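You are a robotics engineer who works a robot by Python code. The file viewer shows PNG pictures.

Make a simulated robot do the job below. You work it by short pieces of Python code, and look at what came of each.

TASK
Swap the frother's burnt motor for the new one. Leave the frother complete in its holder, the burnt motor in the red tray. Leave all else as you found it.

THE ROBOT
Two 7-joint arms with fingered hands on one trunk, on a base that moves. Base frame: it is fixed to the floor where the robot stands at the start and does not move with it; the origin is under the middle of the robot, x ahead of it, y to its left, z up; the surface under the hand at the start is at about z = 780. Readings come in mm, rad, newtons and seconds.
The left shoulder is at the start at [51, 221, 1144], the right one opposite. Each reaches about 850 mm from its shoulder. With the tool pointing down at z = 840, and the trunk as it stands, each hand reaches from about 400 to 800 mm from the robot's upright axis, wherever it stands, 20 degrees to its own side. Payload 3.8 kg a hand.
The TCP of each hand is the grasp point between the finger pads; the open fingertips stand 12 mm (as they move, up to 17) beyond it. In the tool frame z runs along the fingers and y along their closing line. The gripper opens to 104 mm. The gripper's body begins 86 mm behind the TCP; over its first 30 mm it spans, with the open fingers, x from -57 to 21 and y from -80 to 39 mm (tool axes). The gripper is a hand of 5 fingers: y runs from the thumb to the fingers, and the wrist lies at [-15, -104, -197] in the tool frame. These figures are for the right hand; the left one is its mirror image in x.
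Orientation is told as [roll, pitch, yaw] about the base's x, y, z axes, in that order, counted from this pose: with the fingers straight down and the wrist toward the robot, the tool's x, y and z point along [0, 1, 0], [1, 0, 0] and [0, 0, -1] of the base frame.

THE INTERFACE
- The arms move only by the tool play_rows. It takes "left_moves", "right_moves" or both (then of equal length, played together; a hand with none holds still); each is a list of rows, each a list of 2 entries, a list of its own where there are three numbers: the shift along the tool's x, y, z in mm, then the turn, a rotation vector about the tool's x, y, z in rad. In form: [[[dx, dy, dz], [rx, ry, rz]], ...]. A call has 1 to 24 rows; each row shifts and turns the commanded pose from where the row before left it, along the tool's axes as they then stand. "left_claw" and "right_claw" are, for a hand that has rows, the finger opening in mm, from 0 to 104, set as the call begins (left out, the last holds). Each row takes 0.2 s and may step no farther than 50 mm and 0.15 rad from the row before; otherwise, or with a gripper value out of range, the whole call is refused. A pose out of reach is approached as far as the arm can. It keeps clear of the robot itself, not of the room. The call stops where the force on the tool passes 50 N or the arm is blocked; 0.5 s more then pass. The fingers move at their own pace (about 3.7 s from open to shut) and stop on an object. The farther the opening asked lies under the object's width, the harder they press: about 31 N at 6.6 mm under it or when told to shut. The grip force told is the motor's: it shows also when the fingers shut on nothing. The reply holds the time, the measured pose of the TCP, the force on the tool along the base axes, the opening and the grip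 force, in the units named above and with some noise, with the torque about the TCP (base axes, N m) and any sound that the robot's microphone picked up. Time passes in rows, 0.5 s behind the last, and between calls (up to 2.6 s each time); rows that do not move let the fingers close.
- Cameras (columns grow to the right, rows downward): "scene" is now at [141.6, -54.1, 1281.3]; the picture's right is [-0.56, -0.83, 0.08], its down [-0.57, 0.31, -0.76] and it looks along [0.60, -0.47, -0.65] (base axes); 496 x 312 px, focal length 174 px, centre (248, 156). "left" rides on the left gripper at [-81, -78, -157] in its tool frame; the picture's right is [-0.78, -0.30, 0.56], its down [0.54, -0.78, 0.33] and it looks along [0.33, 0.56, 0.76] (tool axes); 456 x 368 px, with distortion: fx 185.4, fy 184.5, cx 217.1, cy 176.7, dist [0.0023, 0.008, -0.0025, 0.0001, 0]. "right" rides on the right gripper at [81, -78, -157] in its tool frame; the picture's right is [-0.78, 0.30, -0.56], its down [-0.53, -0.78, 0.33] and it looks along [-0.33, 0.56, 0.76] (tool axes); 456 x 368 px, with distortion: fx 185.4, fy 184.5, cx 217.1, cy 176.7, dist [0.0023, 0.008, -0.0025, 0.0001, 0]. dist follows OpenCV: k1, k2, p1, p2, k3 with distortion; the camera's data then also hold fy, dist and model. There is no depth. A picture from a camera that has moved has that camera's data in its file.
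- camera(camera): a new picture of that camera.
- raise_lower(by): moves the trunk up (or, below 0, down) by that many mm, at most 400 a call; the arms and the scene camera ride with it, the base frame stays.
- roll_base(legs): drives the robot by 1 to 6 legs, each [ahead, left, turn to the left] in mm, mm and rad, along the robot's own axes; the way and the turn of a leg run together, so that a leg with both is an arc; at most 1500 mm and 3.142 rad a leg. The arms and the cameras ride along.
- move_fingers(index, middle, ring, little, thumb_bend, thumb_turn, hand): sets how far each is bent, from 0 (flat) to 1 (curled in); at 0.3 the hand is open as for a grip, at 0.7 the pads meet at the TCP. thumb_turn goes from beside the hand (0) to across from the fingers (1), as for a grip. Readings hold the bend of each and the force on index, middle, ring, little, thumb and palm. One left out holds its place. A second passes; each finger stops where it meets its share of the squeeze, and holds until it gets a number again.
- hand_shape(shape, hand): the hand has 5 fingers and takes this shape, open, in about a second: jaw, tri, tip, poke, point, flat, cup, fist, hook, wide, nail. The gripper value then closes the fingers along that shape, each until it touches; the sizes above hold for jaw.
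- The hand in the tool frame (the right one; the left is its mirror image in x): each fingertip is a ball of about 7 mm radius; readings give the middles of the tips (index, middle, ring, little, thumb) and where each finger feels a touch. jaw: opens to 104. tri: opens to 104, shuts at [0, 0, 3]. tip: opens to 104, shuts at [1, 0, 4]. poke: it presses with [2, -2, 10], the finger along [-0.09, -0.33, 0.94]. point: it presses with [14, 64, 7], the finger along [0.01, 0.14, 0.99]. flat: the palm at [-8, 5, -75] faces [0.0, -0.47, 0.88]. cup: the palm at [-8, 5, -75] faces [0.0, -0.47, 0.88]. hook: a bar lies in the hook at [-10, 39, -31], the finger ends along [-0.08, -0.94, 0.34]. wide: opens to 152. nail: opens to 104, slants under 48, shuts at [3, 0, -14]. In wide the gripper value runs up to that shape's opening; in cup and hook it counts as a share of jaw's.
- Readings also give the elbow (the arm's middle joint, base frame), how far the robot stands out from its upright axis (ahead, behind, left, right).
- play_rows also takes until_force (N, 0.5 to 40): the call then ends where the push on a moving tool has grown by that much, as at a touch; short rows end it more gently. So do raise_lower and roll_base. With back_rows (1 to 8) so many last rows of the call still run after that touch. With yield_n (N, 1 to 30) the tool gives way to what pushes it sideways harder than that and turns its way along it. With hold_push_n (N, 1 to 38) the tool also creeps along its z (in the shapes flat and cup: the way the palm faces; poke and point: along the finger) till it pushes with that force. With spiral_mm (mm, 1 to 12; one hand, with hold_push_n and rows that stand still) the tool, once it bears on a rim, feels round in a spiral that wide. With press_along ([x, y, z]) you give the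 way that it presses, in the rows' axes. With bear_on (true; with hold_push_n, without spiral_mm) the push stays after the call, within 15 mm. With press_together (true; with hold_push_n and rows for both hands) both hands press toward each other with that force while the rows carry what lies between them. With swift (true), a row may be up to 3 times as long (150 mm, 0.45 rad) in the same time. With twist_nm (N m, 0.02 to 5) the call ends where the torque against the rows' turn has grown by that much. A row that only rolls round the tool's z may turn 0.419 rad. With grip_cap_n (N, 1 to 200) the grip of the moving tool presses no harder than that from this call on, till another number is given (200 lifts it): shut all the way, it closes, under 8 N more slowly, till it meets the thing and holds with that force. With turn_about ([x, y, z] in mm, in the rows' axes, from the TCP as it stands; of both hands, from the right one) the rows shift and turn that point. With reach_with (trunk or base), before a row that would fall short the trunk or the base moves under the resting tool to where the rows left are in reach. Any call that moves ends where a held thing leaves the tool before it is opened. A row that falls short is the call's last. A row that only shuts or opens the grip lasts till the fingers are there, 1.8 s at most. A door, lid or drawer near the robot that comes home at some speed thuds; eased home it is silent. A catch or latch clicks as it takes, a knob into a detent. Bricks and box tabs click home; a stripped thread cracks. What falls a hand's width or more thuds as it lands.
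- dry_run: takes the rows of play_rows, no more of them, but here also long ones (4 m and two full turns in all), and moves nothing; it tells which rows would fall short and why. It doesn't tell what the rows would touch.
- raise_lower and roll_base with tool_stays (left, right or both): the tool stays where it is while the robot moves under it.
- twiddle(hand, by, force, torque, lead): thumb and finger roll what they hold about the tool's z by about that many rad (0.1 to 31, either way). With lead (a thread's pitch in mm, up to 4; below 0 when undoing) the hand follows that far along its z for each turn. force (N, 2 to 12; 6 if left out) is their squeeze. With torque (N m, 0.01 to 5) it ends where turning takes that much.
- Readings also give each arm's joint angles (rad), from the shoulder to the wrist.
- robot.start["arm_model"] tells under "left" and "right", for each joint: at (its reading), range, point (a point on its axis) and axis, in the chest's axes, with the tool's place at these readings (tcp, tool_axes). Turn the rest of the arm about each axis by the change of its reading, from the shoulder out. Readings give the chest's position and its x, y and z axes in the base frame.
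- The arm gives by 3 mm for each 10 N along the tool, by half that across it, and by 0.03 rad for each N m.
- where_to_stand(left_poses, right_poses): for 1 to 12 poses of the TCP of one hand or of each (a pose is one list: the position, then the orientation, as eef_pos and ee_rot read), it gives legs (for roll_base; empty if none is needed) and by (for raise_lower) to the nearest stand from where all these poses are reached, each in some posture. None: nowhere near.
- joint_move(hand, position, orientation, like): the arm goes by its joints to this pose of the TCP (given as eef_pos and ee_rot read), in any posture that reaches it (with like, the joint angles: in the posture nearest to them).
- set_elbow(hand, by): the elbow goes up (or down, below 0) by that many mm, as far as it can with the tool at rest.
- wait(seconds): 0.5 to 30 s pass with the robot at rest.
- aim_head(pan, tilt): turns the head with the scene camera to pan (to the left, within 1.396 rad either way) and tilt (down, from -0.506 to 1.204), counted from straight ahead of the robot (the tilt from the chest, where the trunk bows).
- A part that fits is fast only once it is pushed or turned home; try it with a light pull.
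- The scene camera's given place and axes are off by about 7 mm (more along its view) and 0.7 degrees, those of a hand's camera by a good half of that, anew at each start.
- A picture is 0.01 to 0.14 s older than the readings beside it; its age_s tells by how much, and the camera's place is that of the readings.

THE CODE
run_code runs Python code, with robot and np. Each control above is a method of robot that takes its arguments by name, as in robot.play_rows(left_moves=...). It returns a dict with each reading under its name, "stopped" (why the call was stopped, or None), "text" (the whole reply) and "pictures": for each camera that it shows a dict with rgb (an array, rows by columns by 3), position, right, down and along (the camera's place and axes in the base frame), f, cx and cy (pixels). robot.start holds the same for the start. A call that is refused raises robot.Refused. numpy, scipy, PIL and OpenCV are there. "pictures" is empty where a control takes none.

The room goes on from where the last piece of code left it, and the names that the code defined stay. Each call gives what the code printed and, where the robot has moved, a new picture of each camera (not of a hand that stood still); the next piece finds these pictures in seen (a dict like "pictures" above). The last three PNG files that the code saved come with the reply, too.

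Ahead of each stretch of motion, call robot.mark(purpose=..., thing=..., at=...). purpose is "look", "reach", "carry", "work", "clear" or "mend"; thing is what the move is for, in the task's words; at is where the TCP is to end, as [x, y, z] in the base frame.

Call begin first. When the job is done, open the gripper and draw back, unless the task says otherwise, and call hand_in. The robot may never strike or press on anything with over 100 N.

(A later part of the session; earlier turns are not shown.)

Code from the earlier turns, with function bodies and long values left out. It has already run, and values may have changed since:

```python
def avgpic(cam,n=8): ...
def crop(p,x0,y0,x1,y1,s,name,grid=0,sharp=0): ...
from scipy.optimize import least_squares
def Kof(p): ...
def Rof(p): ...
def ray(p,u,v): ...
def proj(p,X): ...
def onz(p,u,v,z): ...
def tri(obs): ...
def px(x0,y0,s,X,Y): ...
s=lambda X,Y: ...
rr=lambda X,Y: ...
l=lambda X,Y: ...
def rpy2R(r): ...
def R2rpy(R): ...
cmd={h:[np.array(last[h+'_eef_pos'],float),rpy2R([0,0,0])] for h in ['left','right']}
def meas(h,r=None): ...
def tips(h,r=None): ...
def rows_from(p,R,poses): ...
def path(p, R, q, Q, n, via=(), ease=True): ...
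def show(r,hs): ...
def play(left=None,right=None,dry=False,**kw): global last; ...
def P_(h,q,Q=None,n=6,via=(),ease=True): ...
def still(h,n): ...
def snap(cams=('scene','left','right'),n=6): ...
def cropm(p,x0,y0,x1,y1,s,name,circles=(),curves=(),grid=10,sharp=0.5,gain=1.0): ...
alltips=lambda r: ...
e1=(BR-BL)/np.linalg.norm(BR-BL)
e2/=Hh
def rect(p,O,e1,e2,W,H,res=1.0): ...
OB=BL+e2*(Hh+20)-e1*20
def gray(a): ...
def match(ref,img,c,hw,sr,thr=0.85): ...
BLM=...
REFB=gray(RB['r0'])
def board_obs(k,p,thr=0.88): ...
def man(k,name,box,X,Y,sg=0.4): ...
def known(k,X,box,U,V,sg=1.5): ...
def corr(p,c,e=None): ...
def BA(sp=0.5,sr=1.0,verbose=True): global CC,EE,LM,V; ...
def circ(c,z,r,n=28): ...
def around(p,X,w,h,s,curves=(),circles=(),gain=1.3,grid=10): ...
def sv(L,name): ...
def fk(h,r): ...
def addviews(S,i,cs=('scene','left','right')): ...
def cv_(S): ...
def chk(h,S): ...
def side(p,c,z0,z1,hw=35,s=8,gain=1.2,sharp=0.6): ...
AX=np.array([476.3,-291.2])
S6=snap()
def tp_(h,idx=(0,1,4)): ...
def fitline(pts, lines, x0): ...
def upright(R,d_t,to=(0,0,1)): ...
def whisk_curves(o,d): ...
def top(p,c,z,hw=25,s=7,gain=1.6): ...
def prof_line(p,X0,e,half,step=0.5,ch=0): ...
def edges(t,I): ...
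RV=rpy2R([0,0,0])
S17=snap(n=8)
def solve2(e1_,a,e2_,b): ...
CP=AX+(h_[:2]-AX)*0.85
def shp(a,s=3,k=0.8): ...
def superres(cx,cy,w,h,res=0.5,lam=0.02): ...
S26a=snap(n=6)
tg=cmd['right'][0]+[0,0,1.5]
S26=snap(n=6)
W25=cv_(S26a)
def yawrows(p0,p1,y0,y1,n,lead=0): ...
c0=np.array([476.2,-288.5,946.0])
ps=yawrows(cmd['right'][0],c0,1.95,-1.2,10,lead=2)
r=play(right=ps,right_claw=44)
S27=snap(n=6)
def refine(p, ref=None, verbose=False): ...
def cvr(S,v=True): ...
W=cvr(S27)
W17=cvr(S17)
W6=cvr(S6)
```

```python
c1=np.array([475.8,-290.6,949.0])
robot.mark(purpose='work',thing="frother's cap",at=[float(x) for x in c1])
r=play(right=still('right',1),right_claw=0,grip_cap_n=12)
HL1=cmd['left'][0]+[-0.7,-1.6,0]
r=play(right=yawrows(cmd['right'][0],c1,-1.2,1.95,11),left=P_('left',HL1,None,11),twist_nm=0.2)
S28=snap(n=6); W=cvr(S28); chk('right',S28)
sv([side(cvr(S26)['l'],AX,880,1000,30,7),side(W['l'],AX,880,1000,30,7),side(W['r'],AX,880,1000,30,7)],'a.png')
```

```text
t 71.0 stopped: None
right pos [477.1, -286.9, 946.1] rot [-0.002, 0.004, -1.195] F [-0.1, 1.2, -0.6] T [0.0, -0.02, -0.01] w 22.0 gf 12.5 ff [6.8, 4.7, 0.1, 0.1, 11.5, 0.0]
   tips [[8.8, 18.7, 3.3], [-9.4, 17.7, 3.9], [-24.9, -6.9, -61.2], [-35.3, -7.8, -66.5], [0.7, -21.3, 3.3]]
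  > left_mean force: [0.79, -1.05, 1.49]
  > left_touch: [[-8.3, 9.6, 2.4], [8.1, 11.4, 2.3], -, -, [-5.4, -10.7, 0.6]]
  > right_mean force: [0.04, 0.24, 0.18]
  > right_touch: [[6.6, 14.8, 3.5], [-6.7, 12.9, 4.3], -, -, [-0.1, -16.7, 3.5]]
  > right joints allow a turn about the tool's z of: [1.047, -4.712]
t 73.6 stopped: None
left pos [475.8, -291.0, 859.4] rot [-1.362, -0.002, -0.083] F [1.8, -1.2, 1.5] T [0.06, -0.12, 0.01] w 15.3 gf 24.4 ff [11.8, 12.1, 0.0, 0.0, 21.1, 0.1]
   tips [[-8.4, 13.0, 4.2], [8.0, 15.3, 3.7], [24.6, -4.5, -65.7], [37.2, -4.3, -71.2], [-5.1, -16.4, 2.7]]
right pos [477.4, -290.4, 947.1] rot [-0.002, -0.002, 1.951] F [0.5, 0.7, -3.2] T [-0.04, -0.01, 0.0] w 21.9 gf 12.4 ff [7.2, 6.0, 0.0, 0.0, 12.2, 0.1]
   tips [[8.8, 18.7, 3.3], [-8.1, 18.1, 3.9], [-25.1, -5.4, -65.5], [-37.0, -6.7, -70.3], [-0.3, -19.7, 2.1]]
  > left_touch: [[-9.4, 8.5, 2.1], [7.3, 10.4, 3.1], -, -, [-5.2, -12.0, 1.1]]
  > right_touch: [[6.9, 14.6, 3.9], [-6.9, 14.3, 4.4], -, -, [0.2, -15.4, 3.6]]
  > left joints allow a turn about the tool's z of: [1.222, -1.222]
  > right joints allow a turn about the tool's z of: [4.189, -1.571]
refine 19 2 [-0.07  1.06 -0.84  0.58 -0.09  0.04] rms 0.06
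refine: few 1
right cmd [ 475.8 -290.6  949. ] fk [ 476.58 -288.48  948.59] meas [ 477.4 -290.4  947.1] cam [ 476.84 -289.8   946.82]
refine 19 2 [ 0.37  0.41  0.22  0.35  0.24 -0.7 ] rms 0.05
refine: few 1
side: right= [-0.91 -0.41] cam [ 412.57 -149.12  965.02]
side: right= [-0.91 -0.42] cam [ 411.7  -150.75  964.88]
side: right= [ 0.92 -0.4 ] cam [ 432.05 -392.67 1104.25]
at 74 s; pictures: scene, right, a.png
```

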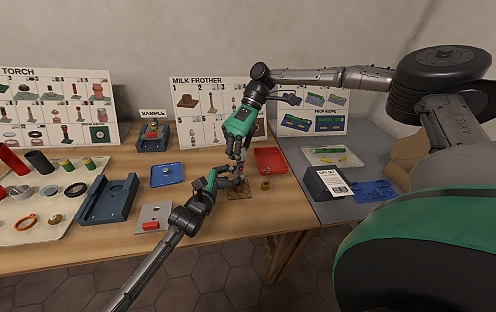

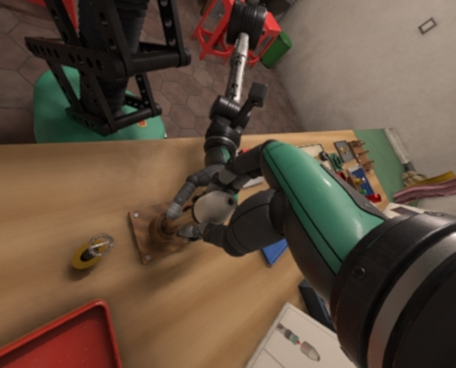

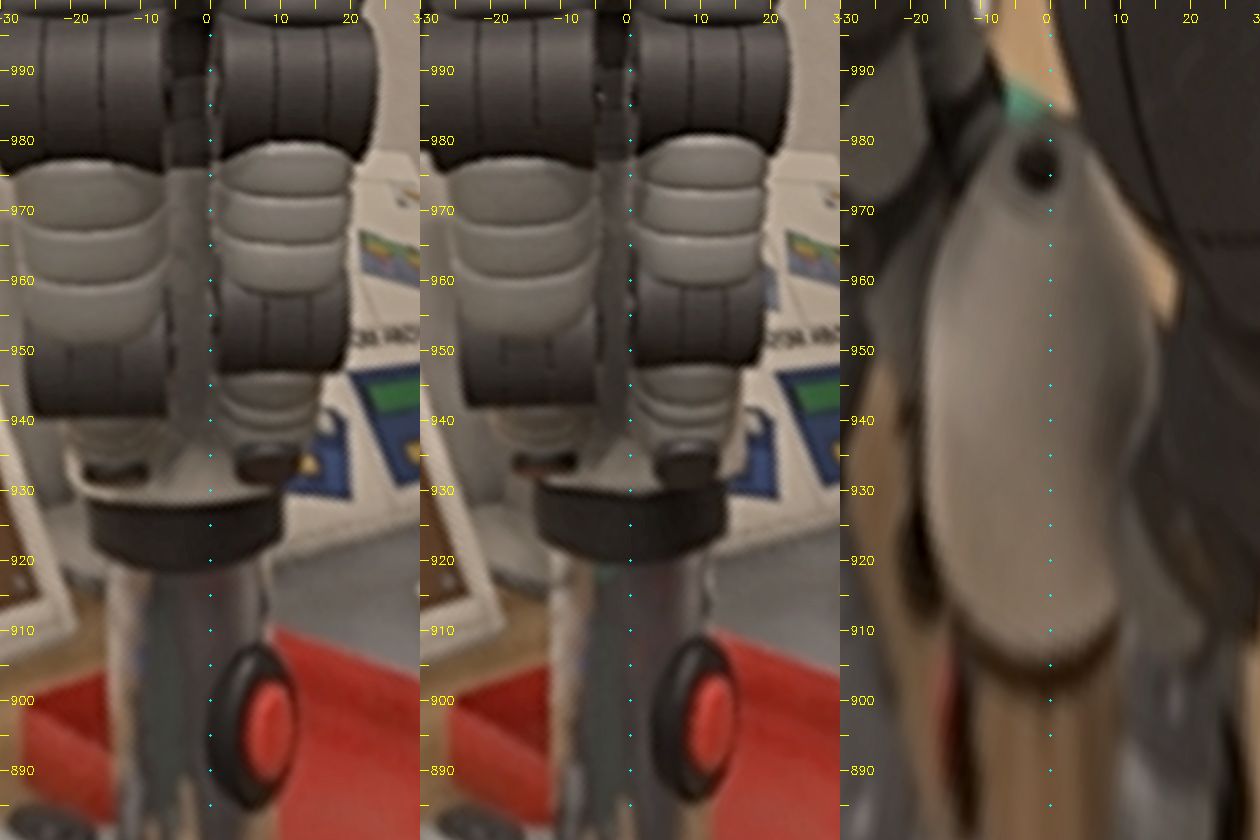

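```python
turns=0.75
zg=947.0
for k in range(3):
    c0=np.array([475.8,-290.8,zg]); c1=c0+[0,0,3.2]
    robot.mark(purpose='work',thing="frother's cap",at=[float(x) for x in c1])
    r=play(right=yawrows(cmd['right'][0],c0,1.95,-1.2,10,lead=2),right_claw=42)
    r=play(right=still('right',1),right_claw=0,grip_cap_n=12)
    ps=yawrows(c0,c1,-1.2,1.95,11)
    r=play(right=ps,twist_nm=0.2)
    turns+=0.5; zg+=1.1
    print('=====',turns,r['right_contact_force'],r['right_eef_pos'][2]-c1[2])
    if r['stopped'] or r['right_contact_force'][2]>-1.6: break
S29=snap(n=6); W28=W; W=cvr(S29); chk('right',S29)
sv([side(W28['l'],AX,880,1000,30,7),side(W['l'],AX,880,1000,30,7),side(W['r'],AX,880,1000,30,7)],'a.png')
```

```text
t 77.8 stopped: None
right pos [477.3, -290.7, 947.2] rot [0.001, -0.002, -1.204] F [0.9, 0.1, -0.2] T [0.0, -0.02, -0.03] w 41.1 gf 0.1 ff [0.0, 0.0, 0.0, 0.0, 0.0, 0.0]
   tips [[8.4, 28.0, 3.8], [-8.1, 27.6, 4.1], [-25.3, -7.1, -54.1], [-37.6, -7.9, -62.5], [-0.5, -29.2, 3.3]]
  > left_touch: [[-9.9, 9.2, 2.1], [6.8, 10.2, 3.8], -, -, [-5.8, -10.9, 1.8]]
  > right joints allow a turn about the tool's z of: [1.047, -4.712]
t 79.3 stopped: None
right pos [476.5, -290.5, 946.9] rot [-0.001, -0.002, -1.203] F [0.6, -0.3, 0.7] T [-0.03, 0.0, -0.01] w 24.8 gf 12.0 ff [5.8, 4.9, 0.1, 0.1, 10.9, 0.0]
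   tips [[9.2, 17.2, 4.1], [-9.0, 17.8, 3.5], [-25.0, -6.6, -60.4], [-35.6, -8.7, -66.0], [-0.3, -21.8, 2.9]]
  > left_mean force: [1.47, 0.22, -0.49]
  > left_touch: [[-5.9, 10.1, 2.0], [8.1, 11.1, 2.7], -, -, [-5.1, -11.2, 1.6]]
  > right_mean force: [0.14, 0.17, 0.28]
  > right_touch: [[6.8, 12.7, 4.1], [-7.3, 14.3, 3.9], -, -, [0.3, -15.7, 2.9]]
  > right joints allow a turn about the tool's z of: [1.047, -4.712]
t 82.0 stopped: None
right pos [475.8, -290.2, 948.0] rot [-0.002, 0.0, 1.952] F [-0.7, 1.1, -3.6] T [-0.02, -0.01, -0.03] w 24.9 gf 12.5 ff [5.5, 5.2, 0.0, 0.1, 10.4, 0.0]
   tips [[9.2, 17.2, 4.1], [-9.0, 17.8, 3.5], [-24.8, -3.7, -66.1], [-36.9, -5.4, -71.1], [0.5, -20.9, 2.9]]
  > left_touch: [[-7.1, 10.1, 2.9], [7.3, 10.8, 3.3], -, -, [-4.8, -11.4, 0.9]]
  > right_touch: [[7.3, 12.8, 4.1], [-7.1, 13.9, 4.5], -, -, [1.7, -16.3, 3.2]]
  > right joints allow a turn about the tool's z of: [4.189, -1.571]
===== 1.25 [-0.7, 1.1, -3.6] -2.2000000000000455
t 85.8 stopped: None
right pos [478.2, -289.9, 948.9] rot [0.001, 0.002, -1.202] F [-0.1, -0.2, -0.2] T [-0.01, 0.02, 0.0] w 42.2 gf 0.0 ff [0.0, 0.1, 0.0, 0.0, 0.0, 0.1]
   tips [[8.2, 27.8, 3.8], [-9.8, 27.1, 4.2], [-25.5, -7.5, -54.6], [-36.2, -7.9, -62.6], [1.1, -29.3, 2.4]]
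  > left_touch: [[-7.0, 10.5, 3.5], [8.1, 11.1, 3.6], -, -, [-4.8, -11.5, 0.9]]
  > right joints allow a turn about the tool's z of: [1.047, -4.712]
t 87.5 stopped: None
right pos [476.8, -290.6, 947.2] rot [-0.003, 0.002, -1.198] F [-0.8, -0.1, 0.5] T [0.01, -0.01, -0.03] w 25.3 gf 8.0 ff [4.1, 3.2, 0.0, 0.0, 6.8, 0.0]
   tips [[9.1, 17.4, 4.3], [-9.0, 18.1, 3.2], [-24.8, -6.9, -59.9], [-36.2, -7.7, -66.0], [0.0, -22.8, 3.1]]
  > left_mean force: [2.04, -0.01, 1.01]
  > left_touch: [[-7.6, 10.0, 2.9], [8.3, 10.7, 3.3], -, -, [-4.4, -11.4, 1.1]]
  > right_mean force: [-0.03, 0.11, 0.2]
  > right_touch: [[7.2, 13.9, 4.1], [-7.5, 13.2, 3.9], -, -, [0.2, -16.8, 3.0]]
  > right joints allow a turn about the tool's z of: [1.047, -4.712]
t 90.3 stopped: None
right pos [475.2, -289.7, 950.0] rot [-0.002, -0.001, 1.95] F [0.6, 1.3, -2.8] T [0.01, -0.02, -0.05] w 23.9 gf 11.6 ff [5.4, 5.0, 0.0, 0.0, 9.4, 0.1]
   tips [[9.3, 18.8, 3.9], [-8.4, 18.9, 3.1], [-25.2, -4.9, -64.5], [-36.8, -6.0, -69.9], [-0.5, -21.1, 2.8]]
  > left_touch: [[-7.1, 10.1, 2.8], [7.5, 11.5, 3.1], -, -, [-4.1, -11.1, 0.4]]
  > right_touch: [[7.0, 13.1, 4.1], [-5.7, 13.7, 3.7], -, -, [-0.2, -15.7, 3.3]]
  > right joints allow a turn about the tool's z of: [4.189, -1.571]
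===== 1.75 [0.6, 1.3, -2.8] -1.3000000000000682
t 94.2 stopped: None
right pos [475.1, -289.7, 949.6] rot [0.0, 0.003, -1.201] F [0.7, -0.1, 0.4] T [0.01, 0.01, 0.02] w 41.4 gf 0.1 ff [0.0, 0.0, 0.0, 0.0, 0.1, 0.0]
   tips [[9.0, 27.4, 3.6], [-8.6, 28.6, 4.2], [-25.0, -6.9, -56.5], [-35.3, -8.0, -62.3], [-0.6, -28.2, 2.4]]
  > left_touch: [[-7.3, 10.2, 3.2], [7.8, 10.6, 3.4], -, -, [-3.7, -11.8, 1.0]]
  > right joints allow a turn about the tool's z of: [1.047, -4.712]
t 95.8 stopped: None
right pos [475.2, -289.2, 949.7] rot [0.0, 0.001, -1.201] F [-0.3, 0.3, 0.3] T [0.01, 0.01, 0.01] w 21.5 gf 11.7 ff [5.4, 5.1, 0.0, 0.1, 11.3, 0.1]
   tips [[9.3, 18.0, 4.6], [-9.4, 18.4, 4.1], [-24.5, -8.0, -60.7], [-36.1, -7.7, -65.9], [0.1, -21.4, 3.6]]
  > left_mean force: [2.18, -0.83, 2.26]
  > left_touch: [[-6.4, 10.2, 2.7], [7.7, 10.3, 3.5], -, -, [-4.1, -11.6, 0.5]]
  > right_mean force: [-0.03, 0.16, 0.21]
  > right_touch: [[6.7, 14.1, 4.0], [-7.6, 14.1, 3.6], -, -, [0.3, -16.2, 2.9]]
  > right joints allow a turn about the tool's z of: [1.047, -4.712]
t 98.4 stopped: None
right pos [475.4, -288.5, 951.3] rot [0.001, -0.005, 1.95] F [-0.1, -0.3, -3.2] T [-0.02, -0.01, -0.05] w 22.0 gf 12.0 ff [5.7, 6.0, 0.0, 0.1, 11.5, 0.1]
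   tips [[8.6, 18.7, 3.9], [-9.3, 18.7, 5.5], [-24.4, -4.4, -66.7], [-37.1, -4.8, -69.7], [-0.2, -20.0, 3.1]]
  > left_touch: [[-6.5, 10.5, 2.6], [7.6, 10.5, 3.0], -, -, [-4.4, -10.8, 1.2]]
  > right_touch: [[6.9, 14.2, 3.9], [-6.8, 15.0, 3.7], -, -, [-1.0, -15.3, 3.4]]
  > right joints allow a turn about the tool's z of: [4.189, -1.571]
===== 2.25 [-0.1, -0.3, -3.2] -1.1000000000001364
refine 20 2 [ 0.01  1.02 -1.01  0.38 -0.24  0.03] rms 0.06
refine: few 1
right cmd [ 475.8 -290.8  952.4] fk [ 475.76 -289.81  951.81] meas [ 475.4 -288.5  951.3] cam [ 475.34 -290.59  951.11]
side: right= [-0.91 -0.42] cam [ 411.7  -150.75  964.88]
side: right= [-0.91 -0.42] cam [ 411.61 -150.48  965.14]
side: right= [ 0.91 -0.4 ] cam [ 431.06 -393.67 1108.53]
at 98 s; pictures: scene, right, a.png
```

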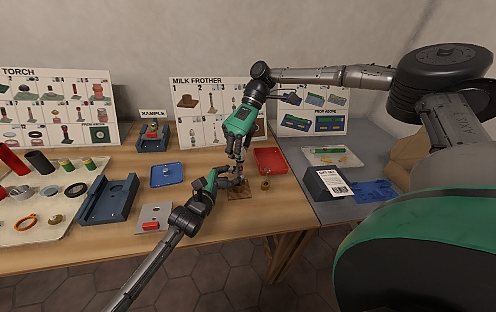

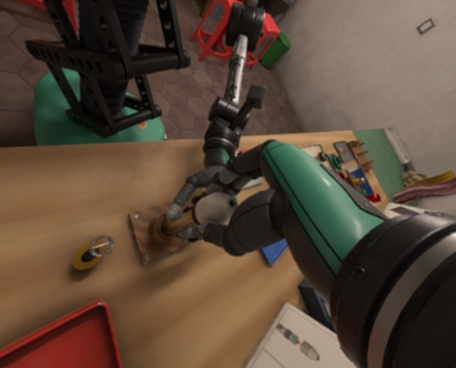

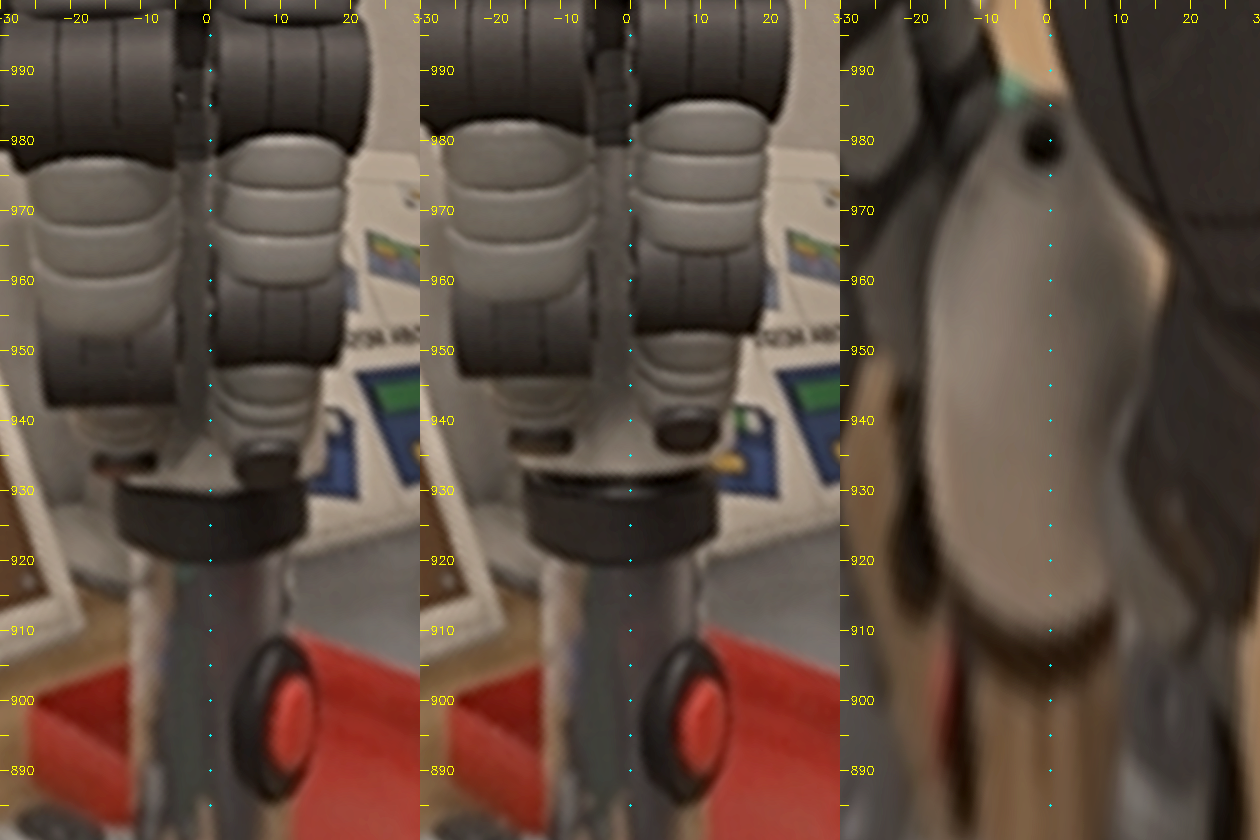

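```python
import io,contextlib
def quiet(f,*a,**k):
    with contextlib.redirect_stdout(io.StringIO()): r=f(*a,**k)
    print('t',r['time_s'],r['stopped'],'R',r['right_eef_pos'],round(r['right_ee_rot'][2],2),'F',r['right_contact_force'],'T',r['right_wrist_torque'],'w',r['right_width'],'| L',r['left_eef_pos'],r['left_contact_force'],[l for l in r['text'].split('\n') if 'heard' in l])
    return r
zg=949.0
for k in range(4):
    c0=np.array([475.8,-290.8,zg]); c1=c0+[0,0,3.2]
    robot.mark(purpose='work',thing="frother's cap",at=[float(x) for x in c1])
    r=quiet(play,right=yawrows(cmd['right'][0],c0,1.95,-1.2,10,lead=2),right_claw=42)
    r=quiet(play,right=still('right',1),right_claw=0,grip_cap_n=12)
    r=quiet(play,right=yawrows(c0,c1,-1.2,1.95,11),twist_nm=0.2)
    turns+=0.5; zg+=0.75
    print('=====',turns,r['right_contact_force'],r['right_eef_pos'][2]-c1[2])
    if r['stopped'] or r['right_contact_force'][2]>-1.6: break
S30=snap(n=6); W29=W; W=cvr(S30); chk('right',S30); show(r,['right'])
sv([side(W29['l'],AX,880,1000,30,7),side(W['l'],AX,880,1000,30,7),side(W['r'],AX,880,1000,30,7)],'a.png')
```

```text
t 102.4 None R [476.3, -290.5, 949.6] -1.2 F [0.6, -0.6, -0.1] T [0.02, 0.03, -0.04] w 42.6 | L [475.9, -290.6, 860.3] [2.1, -1.7, 2.8] []
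t 104.1 None R [476.1, -290.7, 949.6] -1.2 F [1.0, 0.5, -0.3] T [0.01, -0.04, -0.01] w 24.4 | L [475.8, -290.6, 860.3] [2.8, -0.2, 2.3] []
t 106.8 None R [476.6, -289.8, 951.2] 1.95 F [0.8, -0.3, -3.5] T [-0.02, -0.01, -0.01] w 22.5 | L [475.8, -291.3, 860.2] [1.0, -1.7, 3.3] []
===== 2.75 [0.8, -0.3, -3.5] -1.0
t 111.0 None R [478.0, -290.3, 950.1] -1.2 F [-0.1, 0.3, 0.3] T [0.01, 0.0, -0.03] w 42.7 | L [475.7, -290.8, 860.3] [2.8, -0.7, 2.1] []
t 112.9 None R [477.9, -290.1, 949.7] -1.2 F [0.7, 0.7, 0.0] T [-0.02, -0.02, 0.04] w 25.3 | L [475.8, -290.8, 860.3] [2.4, -0.8, 2.5] []
t 115.6 None R [477.1, -291.0, 952.9] 1.95 F [0.5, -1.0, -0.7] T [-0.01, -0.02, 0.0] w 25.6 | L [475.9, -290.8, 860.2] [2.6, -0.7, 2.8] []
===== 3.25 [0.5, -1.0, -0.7] -0.05000000000006821
refine 20 2 [-0.13  0.79 -1.14 -0.05  0.07 -0.17] rms 0.08
refine: few 2
right cmd [ 475.8  -290.8   952.95] fk [ 476.32 -291.38  953.85] meas [ 477.1 -291.   952.9] cam [ 475.86 -290.82  953.03]
t 115.6 stopped: None
right pos [477.1, -291.0, 952.9] rot [-0.004, 0.0, 1.948] F [0.5, -1.0, -0.7] T [-0.01, -0.02, 0.0] w 25.6 gf 11.8 ff [5.8, 5.8, 0.0, 0.1, 11.0, 0.1]
   tips [[7.6, 17.8, 3.9], [-8.3, 18.1, 3.0], [-24.9, -4.1, -64.3], [-36.5, -4.8, -70.1], [-1.1, -20.8, 2.7]]
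  > left_touch: [[-6.9, 10.6, 3.3], [8.0, 11.3, 2.6], -, -, [-3.8, -10.6, 0.7]]
  > right_touch: [[6.8, 12.9, 3.9], [-7.0, 13.7, 3.3], -, -, [-0.6, -15.9, 3.4]]
  > right joints allow a turn about the tool's z of: [4.189, -1.571]
side: right= [-0.91 -0.42] cam [ 411.61 -150.48  965.14]
side: right= [-0.91 -0.42] cam [ 411.58 -150.35  965.05]
side: right= [ 0.91 -0.41] cam [ 430.35 -393.38 1110.45]
at 116 s; pictures: scene, right, a.png
```

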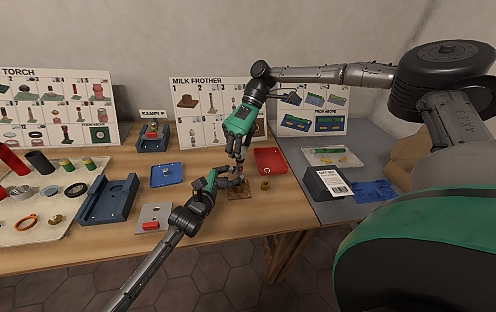

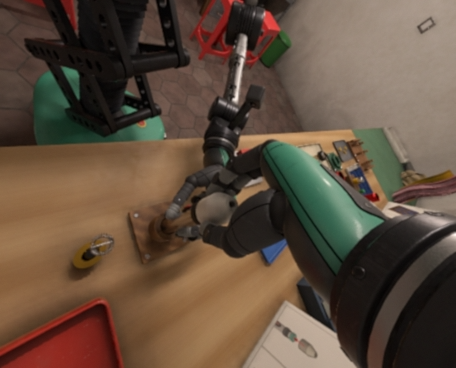

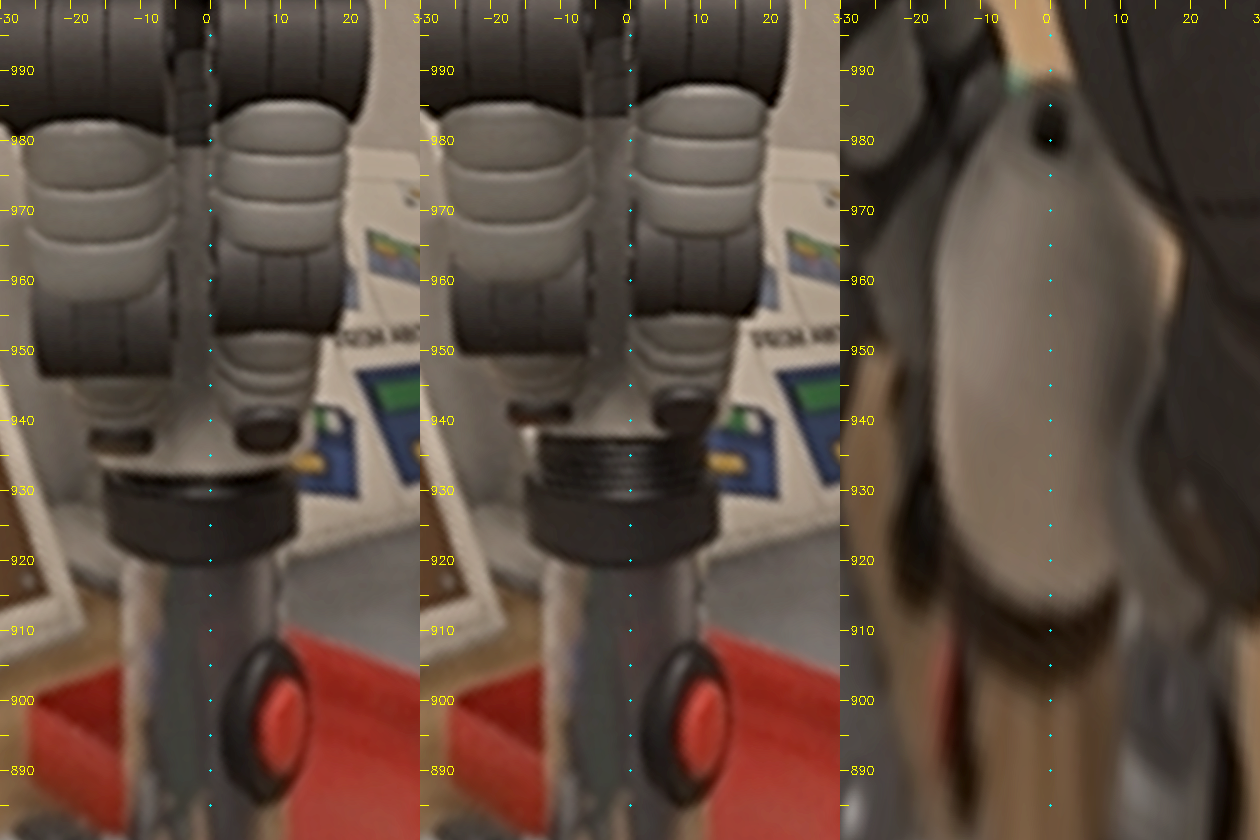

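```python
p0=cmd['right'][0].copy(); R1=cmd['right'][1]
CAPSPOT=np.array([365,-318.])
robot.mark(purpose='carry',thing="frother's cap",at=[365.,-318.,795.])
ps=P_('right',p0+[0,0,42],R1,7)
r=quiet(play,right=ps,until_force=4)
S31=snap(n=6); W31=cvr(S31)
if not r['stopped']:
    r=play(right=P_('right',[400,-330,1000],rpy2R([0,0,0.45]),13,via=[p0+[-10,-5,60]],ease=False))
S32=snap(n=8); W=cvr(S32); chk('right',S32)
p=meas('right')[0]
sv([side(W31['l'],AX,900,1020,30,7),side(W['l'],AX,900,1020,30,7),side(W['r'],AX,900,1020,30,7)],'a.png')
sv([side(W['l'],p,950,1070,40,6),side(W['r'],p,950,1070,40,6),side(W['s'],p,950,1070,40,6)],'b.png')
```

```text
t 117.8 None R [476.4, -290.5, 994.7] 1.94 F [0.3, 0.4, 0.1] T [0.01, -0.01, -0.04] w 25.6 | L [475.9, -290.8, 860.3] [3.0, -0.1, 2.5] []
refine 20 2 [ 0.07  0.9  -1.08  0.09 -0.17 -0.09] rms 0.07
refine 3 0 [ 0.31 -0.17  0.15  1.11  0.82 -0.91] rms 0.05
t 120.9 stopped: None
right pos [400.2, -330.4, 999.6] rot [-0.001, 0.002, 0.446] F [0.1, 0.0, 0.3] T [0.01, 0.05, 0.01] w 25.6 gf 12.1 ff [5.7, 5.7, 0.0, 0.0, 11.0, 0.0]
   tips [[7.6, 17.8, 3.9], [-8.3, 18.1, 3.0], [-24.9, -4.1, -64.3], [-36.5, -4.8, -70.1], [-1.1, -20.8, 2.7]]
  > left_touch: [[-7.3, 9.8, 3.0], [7.8, 10.1, 2.7], -, -, [-4.1, -11.6, 1.0]]
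  > right_touch: [[7.3, 13.2, 4.8], [-6.8, 12.8, 3.1], -, -, [-0.8, -16.3, 2.3]]
  > right joints allow a turn about the tool's z of: [2.967, -3.142]
refine 20 2 [ 0.09  0.92 -1.2  -0.01 -0.02 -0.15] rms 0.06
refine 15 1 [ 0.04 -0.17  0.92  1.96 -1.65  0.24] rms 0.18
right cmd [ 400. -330. 1000.] fk [ 400.2  -331.02 1001.32] meas [ 400.2 -330.4  999.6] cam [ 399.59 -330.31 1001.23]
side: right= [-0.91 -0.42] cam [ 411.46 -150.56  965.09]
side: right= [-0.91 -0.42] cam [ 411.28 -150.39  965.05]
side: right= [ 0.01 -1.  ] cam [ 295.34 -292.19 1158.42]
side: right= [-1.    0.06] cam [ 411.28 -150.39  965.05]
side: right= [-0.34 -0.94] cam [ 295.34 -292.19 1158.42]
side: right= [-0.73 -0.69] cam [ 144.3   -59.58 1279.82]
at 121 s; pictures: scene, right, a.png, b.png
```

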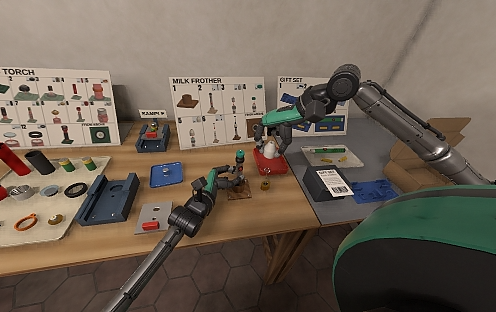

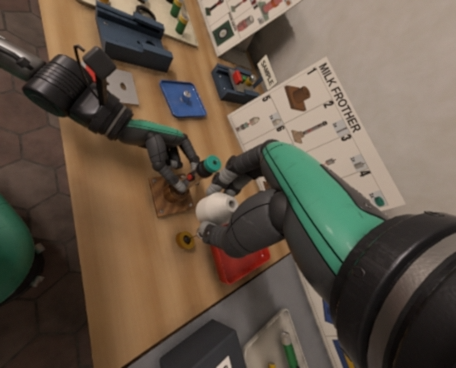

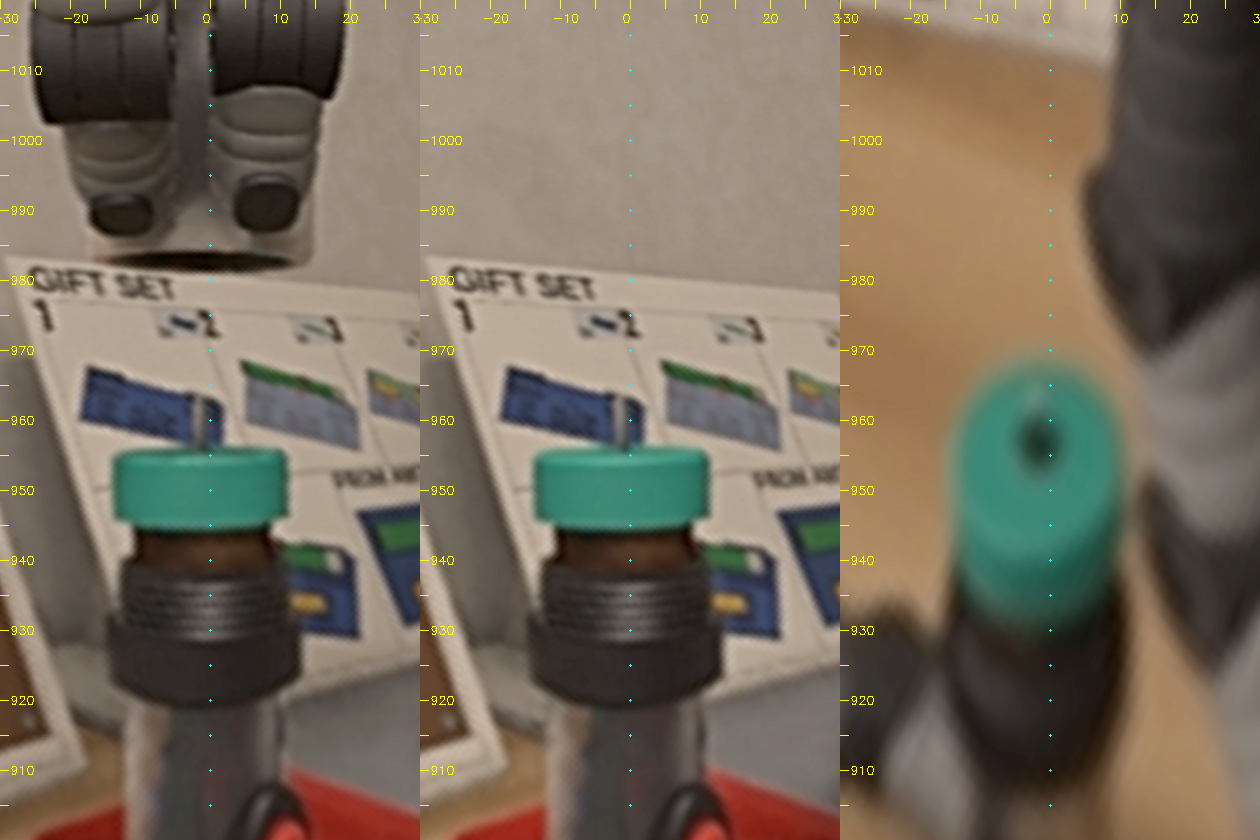

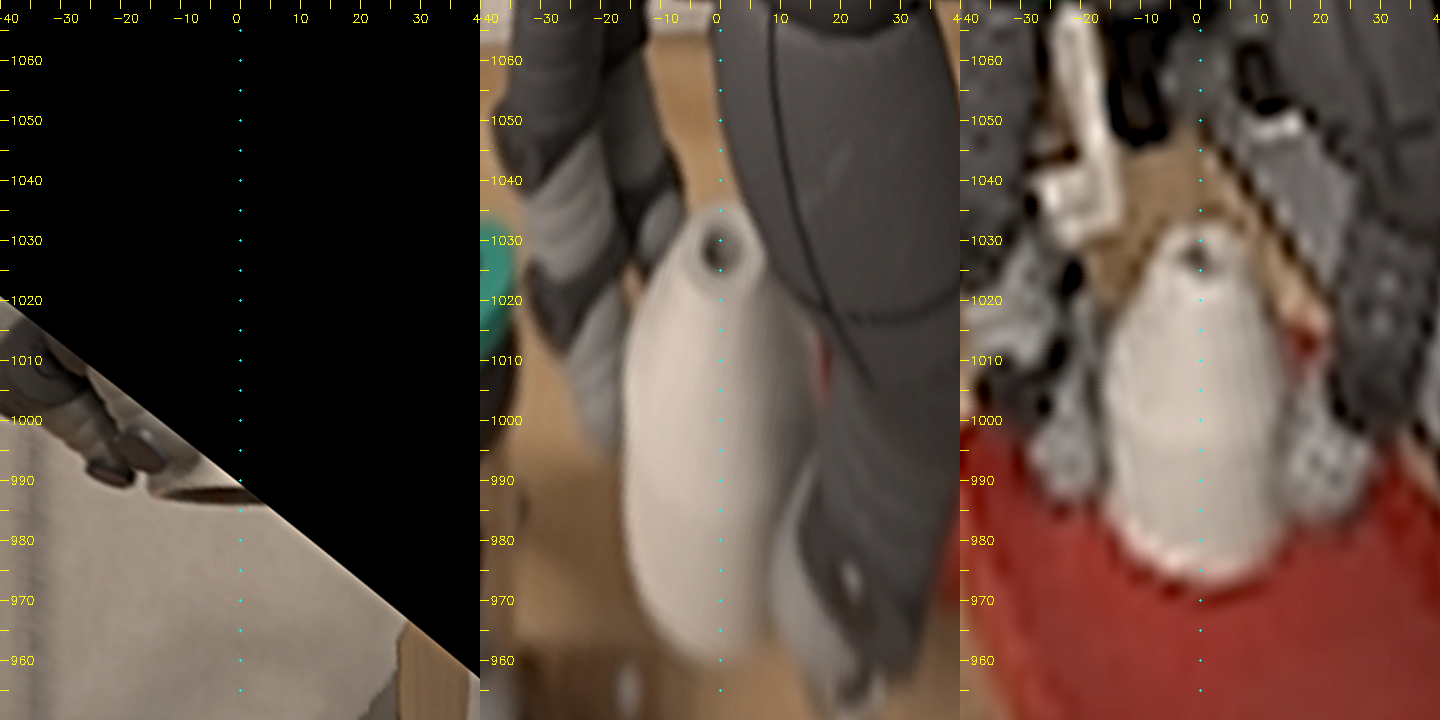

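```python
t1=np.array([*CAPSPOT,804.])
r=quiet(play,right=P_('right',t1,RV,9,via=[[368,-320,950]]))
r=play(right=P_('right',t1-[0,0,15],RV,5,ease=False),until_force=2.0)
S33=snap(n=6); W32=W; W=cvr(S33); chk('right',S33)
sv([side(W['l'],CAPSPOT,760,880,40,6),side(W['r'],CAPSPOT,760,880,40,6),side(W['s'],CAPSPOT,760,880,40,6)],'b.png')
sv([side(W['l'],AX,900,1000,30,7),side(W['r'],AX,900,1000,30,7)],'a.png')
```

```text
t 123.2 None R [366.1, -316.7, 803.7] -0.0 F [-1.0, -0.2, -0.3] T [-0.01, 0.01, -0.01] w 25.6 | L [475.7, -290.8, 860.3] [2.8, -0.6, 1.7] []
t 124.8 stopped: stopped in row 5 (right hand): the force on the tool changed by as much as was asked; the commanded pose now lies on the row's line, as far along as the tool got
right pos [365.5, -316.6, 793.4] rot [-0.002, 0.002, 0.0] F [0.7, 0.2, 0.9] T [0.02, -0.01, -0.01] w 25.5 gf 11.8 ff [6.2, 5.3, 0.0, 0.1, 11.2, 0.0]
   tips [[8.5, 16.8, 2.8], [-8.3, 18.1, 3.0], [-24.9, -4.1, -64.3], [-36.5, -4.8, -70.1], [-1.1, -20.8, 2.7]]
  > left_touch: [[-7.3, 10.6, 3.3], [7.5, 11.7, 3.3], -, -, [-4.4, -11.1, 1.0]]
  > right_touch: [[6.6, 12.8, 2.1], [-7.2, 12.9, 2.8], -, -, [0.0, -15.8, 3.1]]
  > right joints allow a turn about the tool's z of: [1.222, -3.84]
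  > stopped in row 5 (right hand): the force on the tool changed by as much as was asked; the commanded pose now lies on the row's line, as far along as the tool got
refine 20 1 [ 0.05  0.81 -1.04  0.03 -0.12 -0.22] rms 0.05
refine 11 0 [ 0.26 -0.03 -0.19 -0.13  1.14 -0.09] rms 0.06
right cmd [ 365.5 -316.6  793.4] fk [ 365.29 -318.23  794.58] meas [ 365.5 -316.6  793.4] cam [ 365.79 -317.21  793.81]
side: right= [-0.96  0.27] cam [ 411.35 -150.46  965.11]
side: right= [-0.72 -0.69] cam [ 287.52 -237.57  951.84]
side: right= [-0.76 -0.65] cam [ 144.2   -59.58 1280.02]
side: right= [-0.91 -0.42] cam [ 411.35 -150.46  965.11]
side: right= [-0.27 -0.96] cam [ 287.52 -237.57  951.84]
at 125 s; pictures: scene, right, b.png, a.png
```

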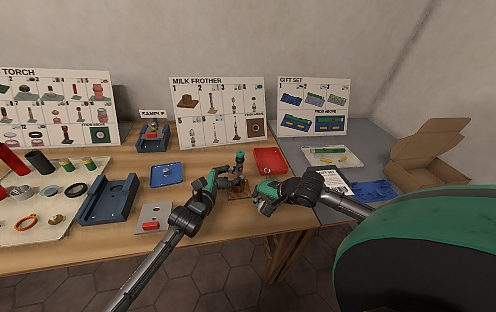

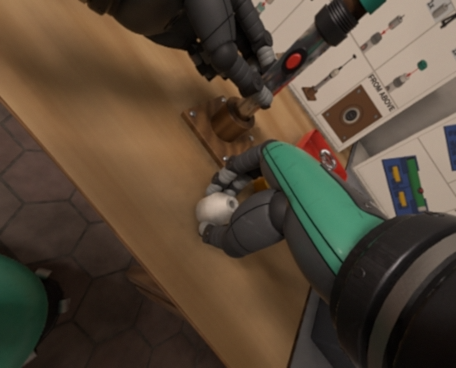

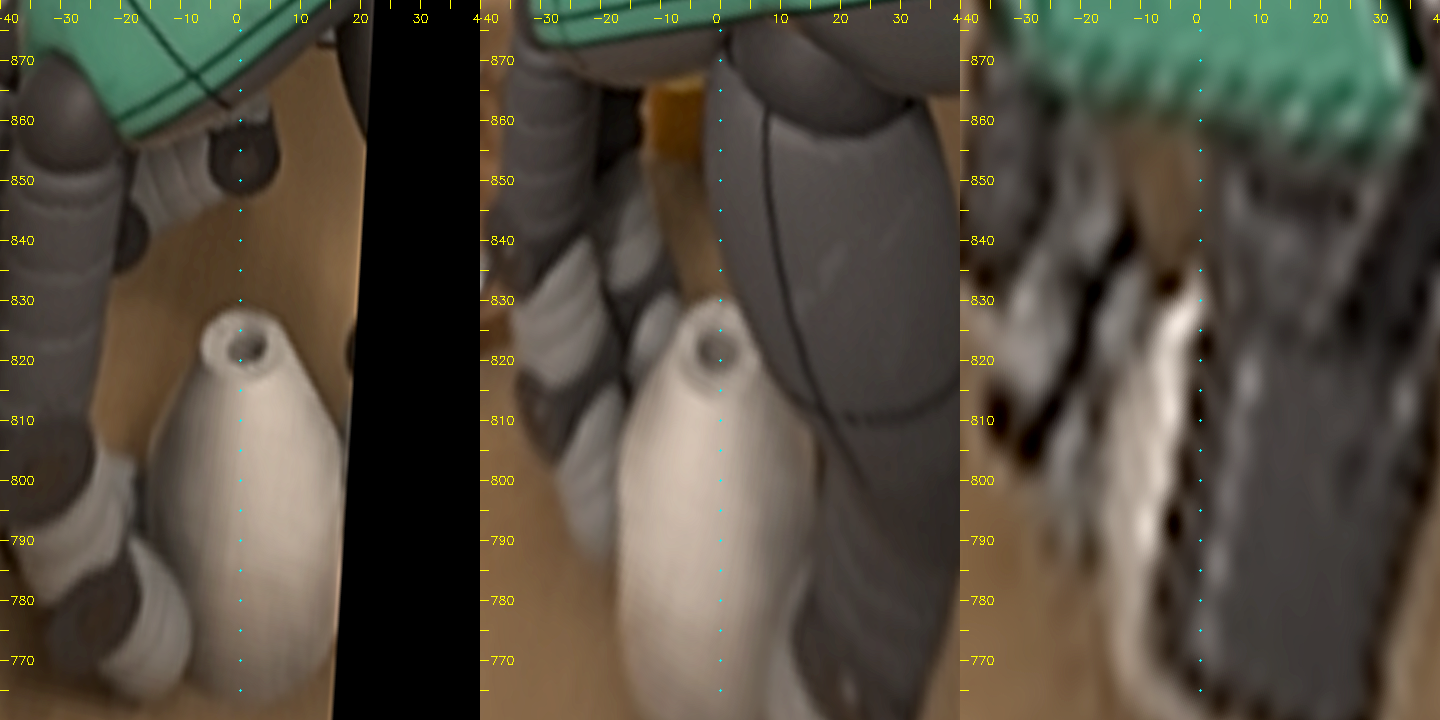

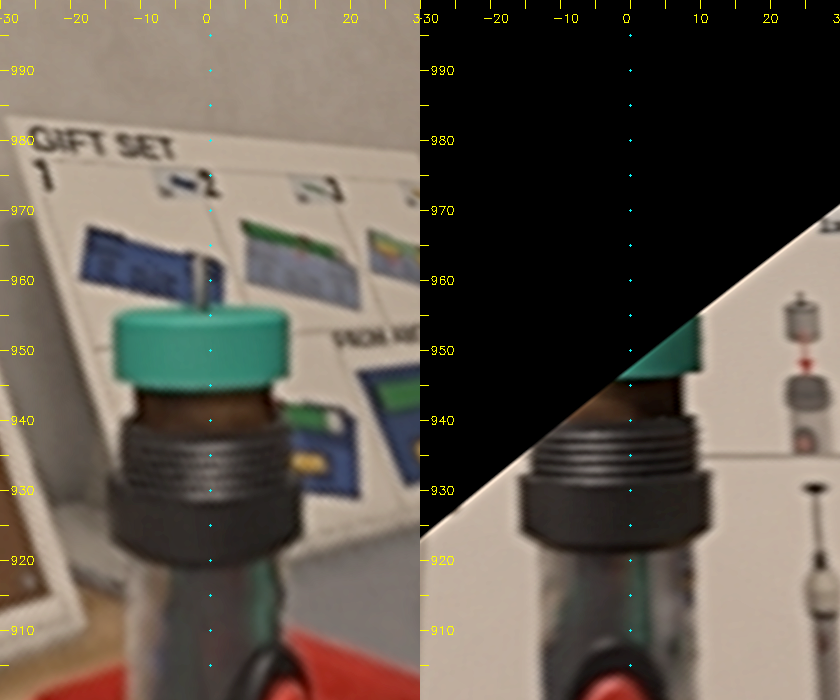

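```python
cmd['right'][0]=np.array([365.2,-317.7,793.8]); CAPDOWN=cmd['right'][0].copy()
robot.mark(purpose='clear',thing="frother's cap",at=[365.,-318.,860.])
r=quiet(play,right=still('right',1),right_claw=40)
RG=np.array([476.8,-289.2])
tg=np.array([RG[0]+0.5,RG[1]-0.3,954.3])
robot.mark(purpose='reach',thing="green motor cushion",at=[float(x) for x in tg])
r=play(right=P_('right',tg,RV,14,via=[[363,-318,1010],[477,-289.5,1045]]))
S34=snap(n=6); W=cvr(S34); chk('right',S34)
cvg=[circ(RG,956,12.2),circ(RG,945.5,12.2)]
sv([side(W['l'],RG,910,1000,40,8),around(W['r'],[*RG,950],80,72,10,cvg,tp_('right'))],'a.png')
sv([side(W['l'],CAPSPOT,760,880,40,6),side(W['r'],CAPSPOT,760,880,40,6),side(W['s'],CAPSPOT,760,880,40,6)],'b.png')
print(tips('right')[[0,1,4]])
```

```text
t 126.3 None R [365.3, -316.5, 792.9] 0.0 F [-1.1, 0.3, -0.1] T [0.02, 0.01, -0.01] w 40.4 | L [475.7, -290.7, 860.3] [1.6, -0.6, 2.3] []
t 129.6 stopped: None
right pos [477.6, -290.3, 953.6] rot [-0.002, 0.002, 0.0] F [0.6, -0.5, 0.4] T [-0.04, -0.01, 0.02] w 40.7 gf 0.1 ff [0.1, 0.0, 0.1, 0.0, 0.0, 0.0]
   tips [[9.0, 27.6, 4.9], [-7.9, 27.1, 4.1], [-24.8, -7.3, -55.9], [-35.7, -7.8, -61.8], [0.6, -28.1, 3.0]]
  > left_touch: [[-8.0, 9.7, 1.6], [8.4, 11.0, 2.3], -, -, [-4.7, -10.9, 0.3]]
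  > right joints allow a turn about the tool's z of: [2.269, -3.491]
refine 18 2 [ 0.01  0.7  -1.29 -0.08  0.29 -0.32] rms 0.11
refine 18 0 [-0.03 -0.29 -0.01  0.48 -0.57 -0.11] rms 0.05
right cmd [ 477.3 -289.5  954.3] fk [ 478.15 -288.41  954.09] meas [ 477.6 -290.3  953.6] cam [ 478.09 -290.41  954.01]
side: right= [-0.91 -0.42] cam [ 411.63 -150.13  965.06]
box (171, 174, 10)
side: right= [-0.96  0.27] cam [ 411.63 -150.13  965.06]
side: right= [-0.95  0.31] cam [ 400.03 -210.47 1111.83]
side: right= [-0.76 -0.65] cam [ 144.1   -59.58 1280.82]
[[ 505.19 -281.31  948.63]
 [ 504.69 -298.21  949.46]
 [ 449.49 -289.71  950.66]]
at 130 s; pictures: scene, right, a.png, b.png
```

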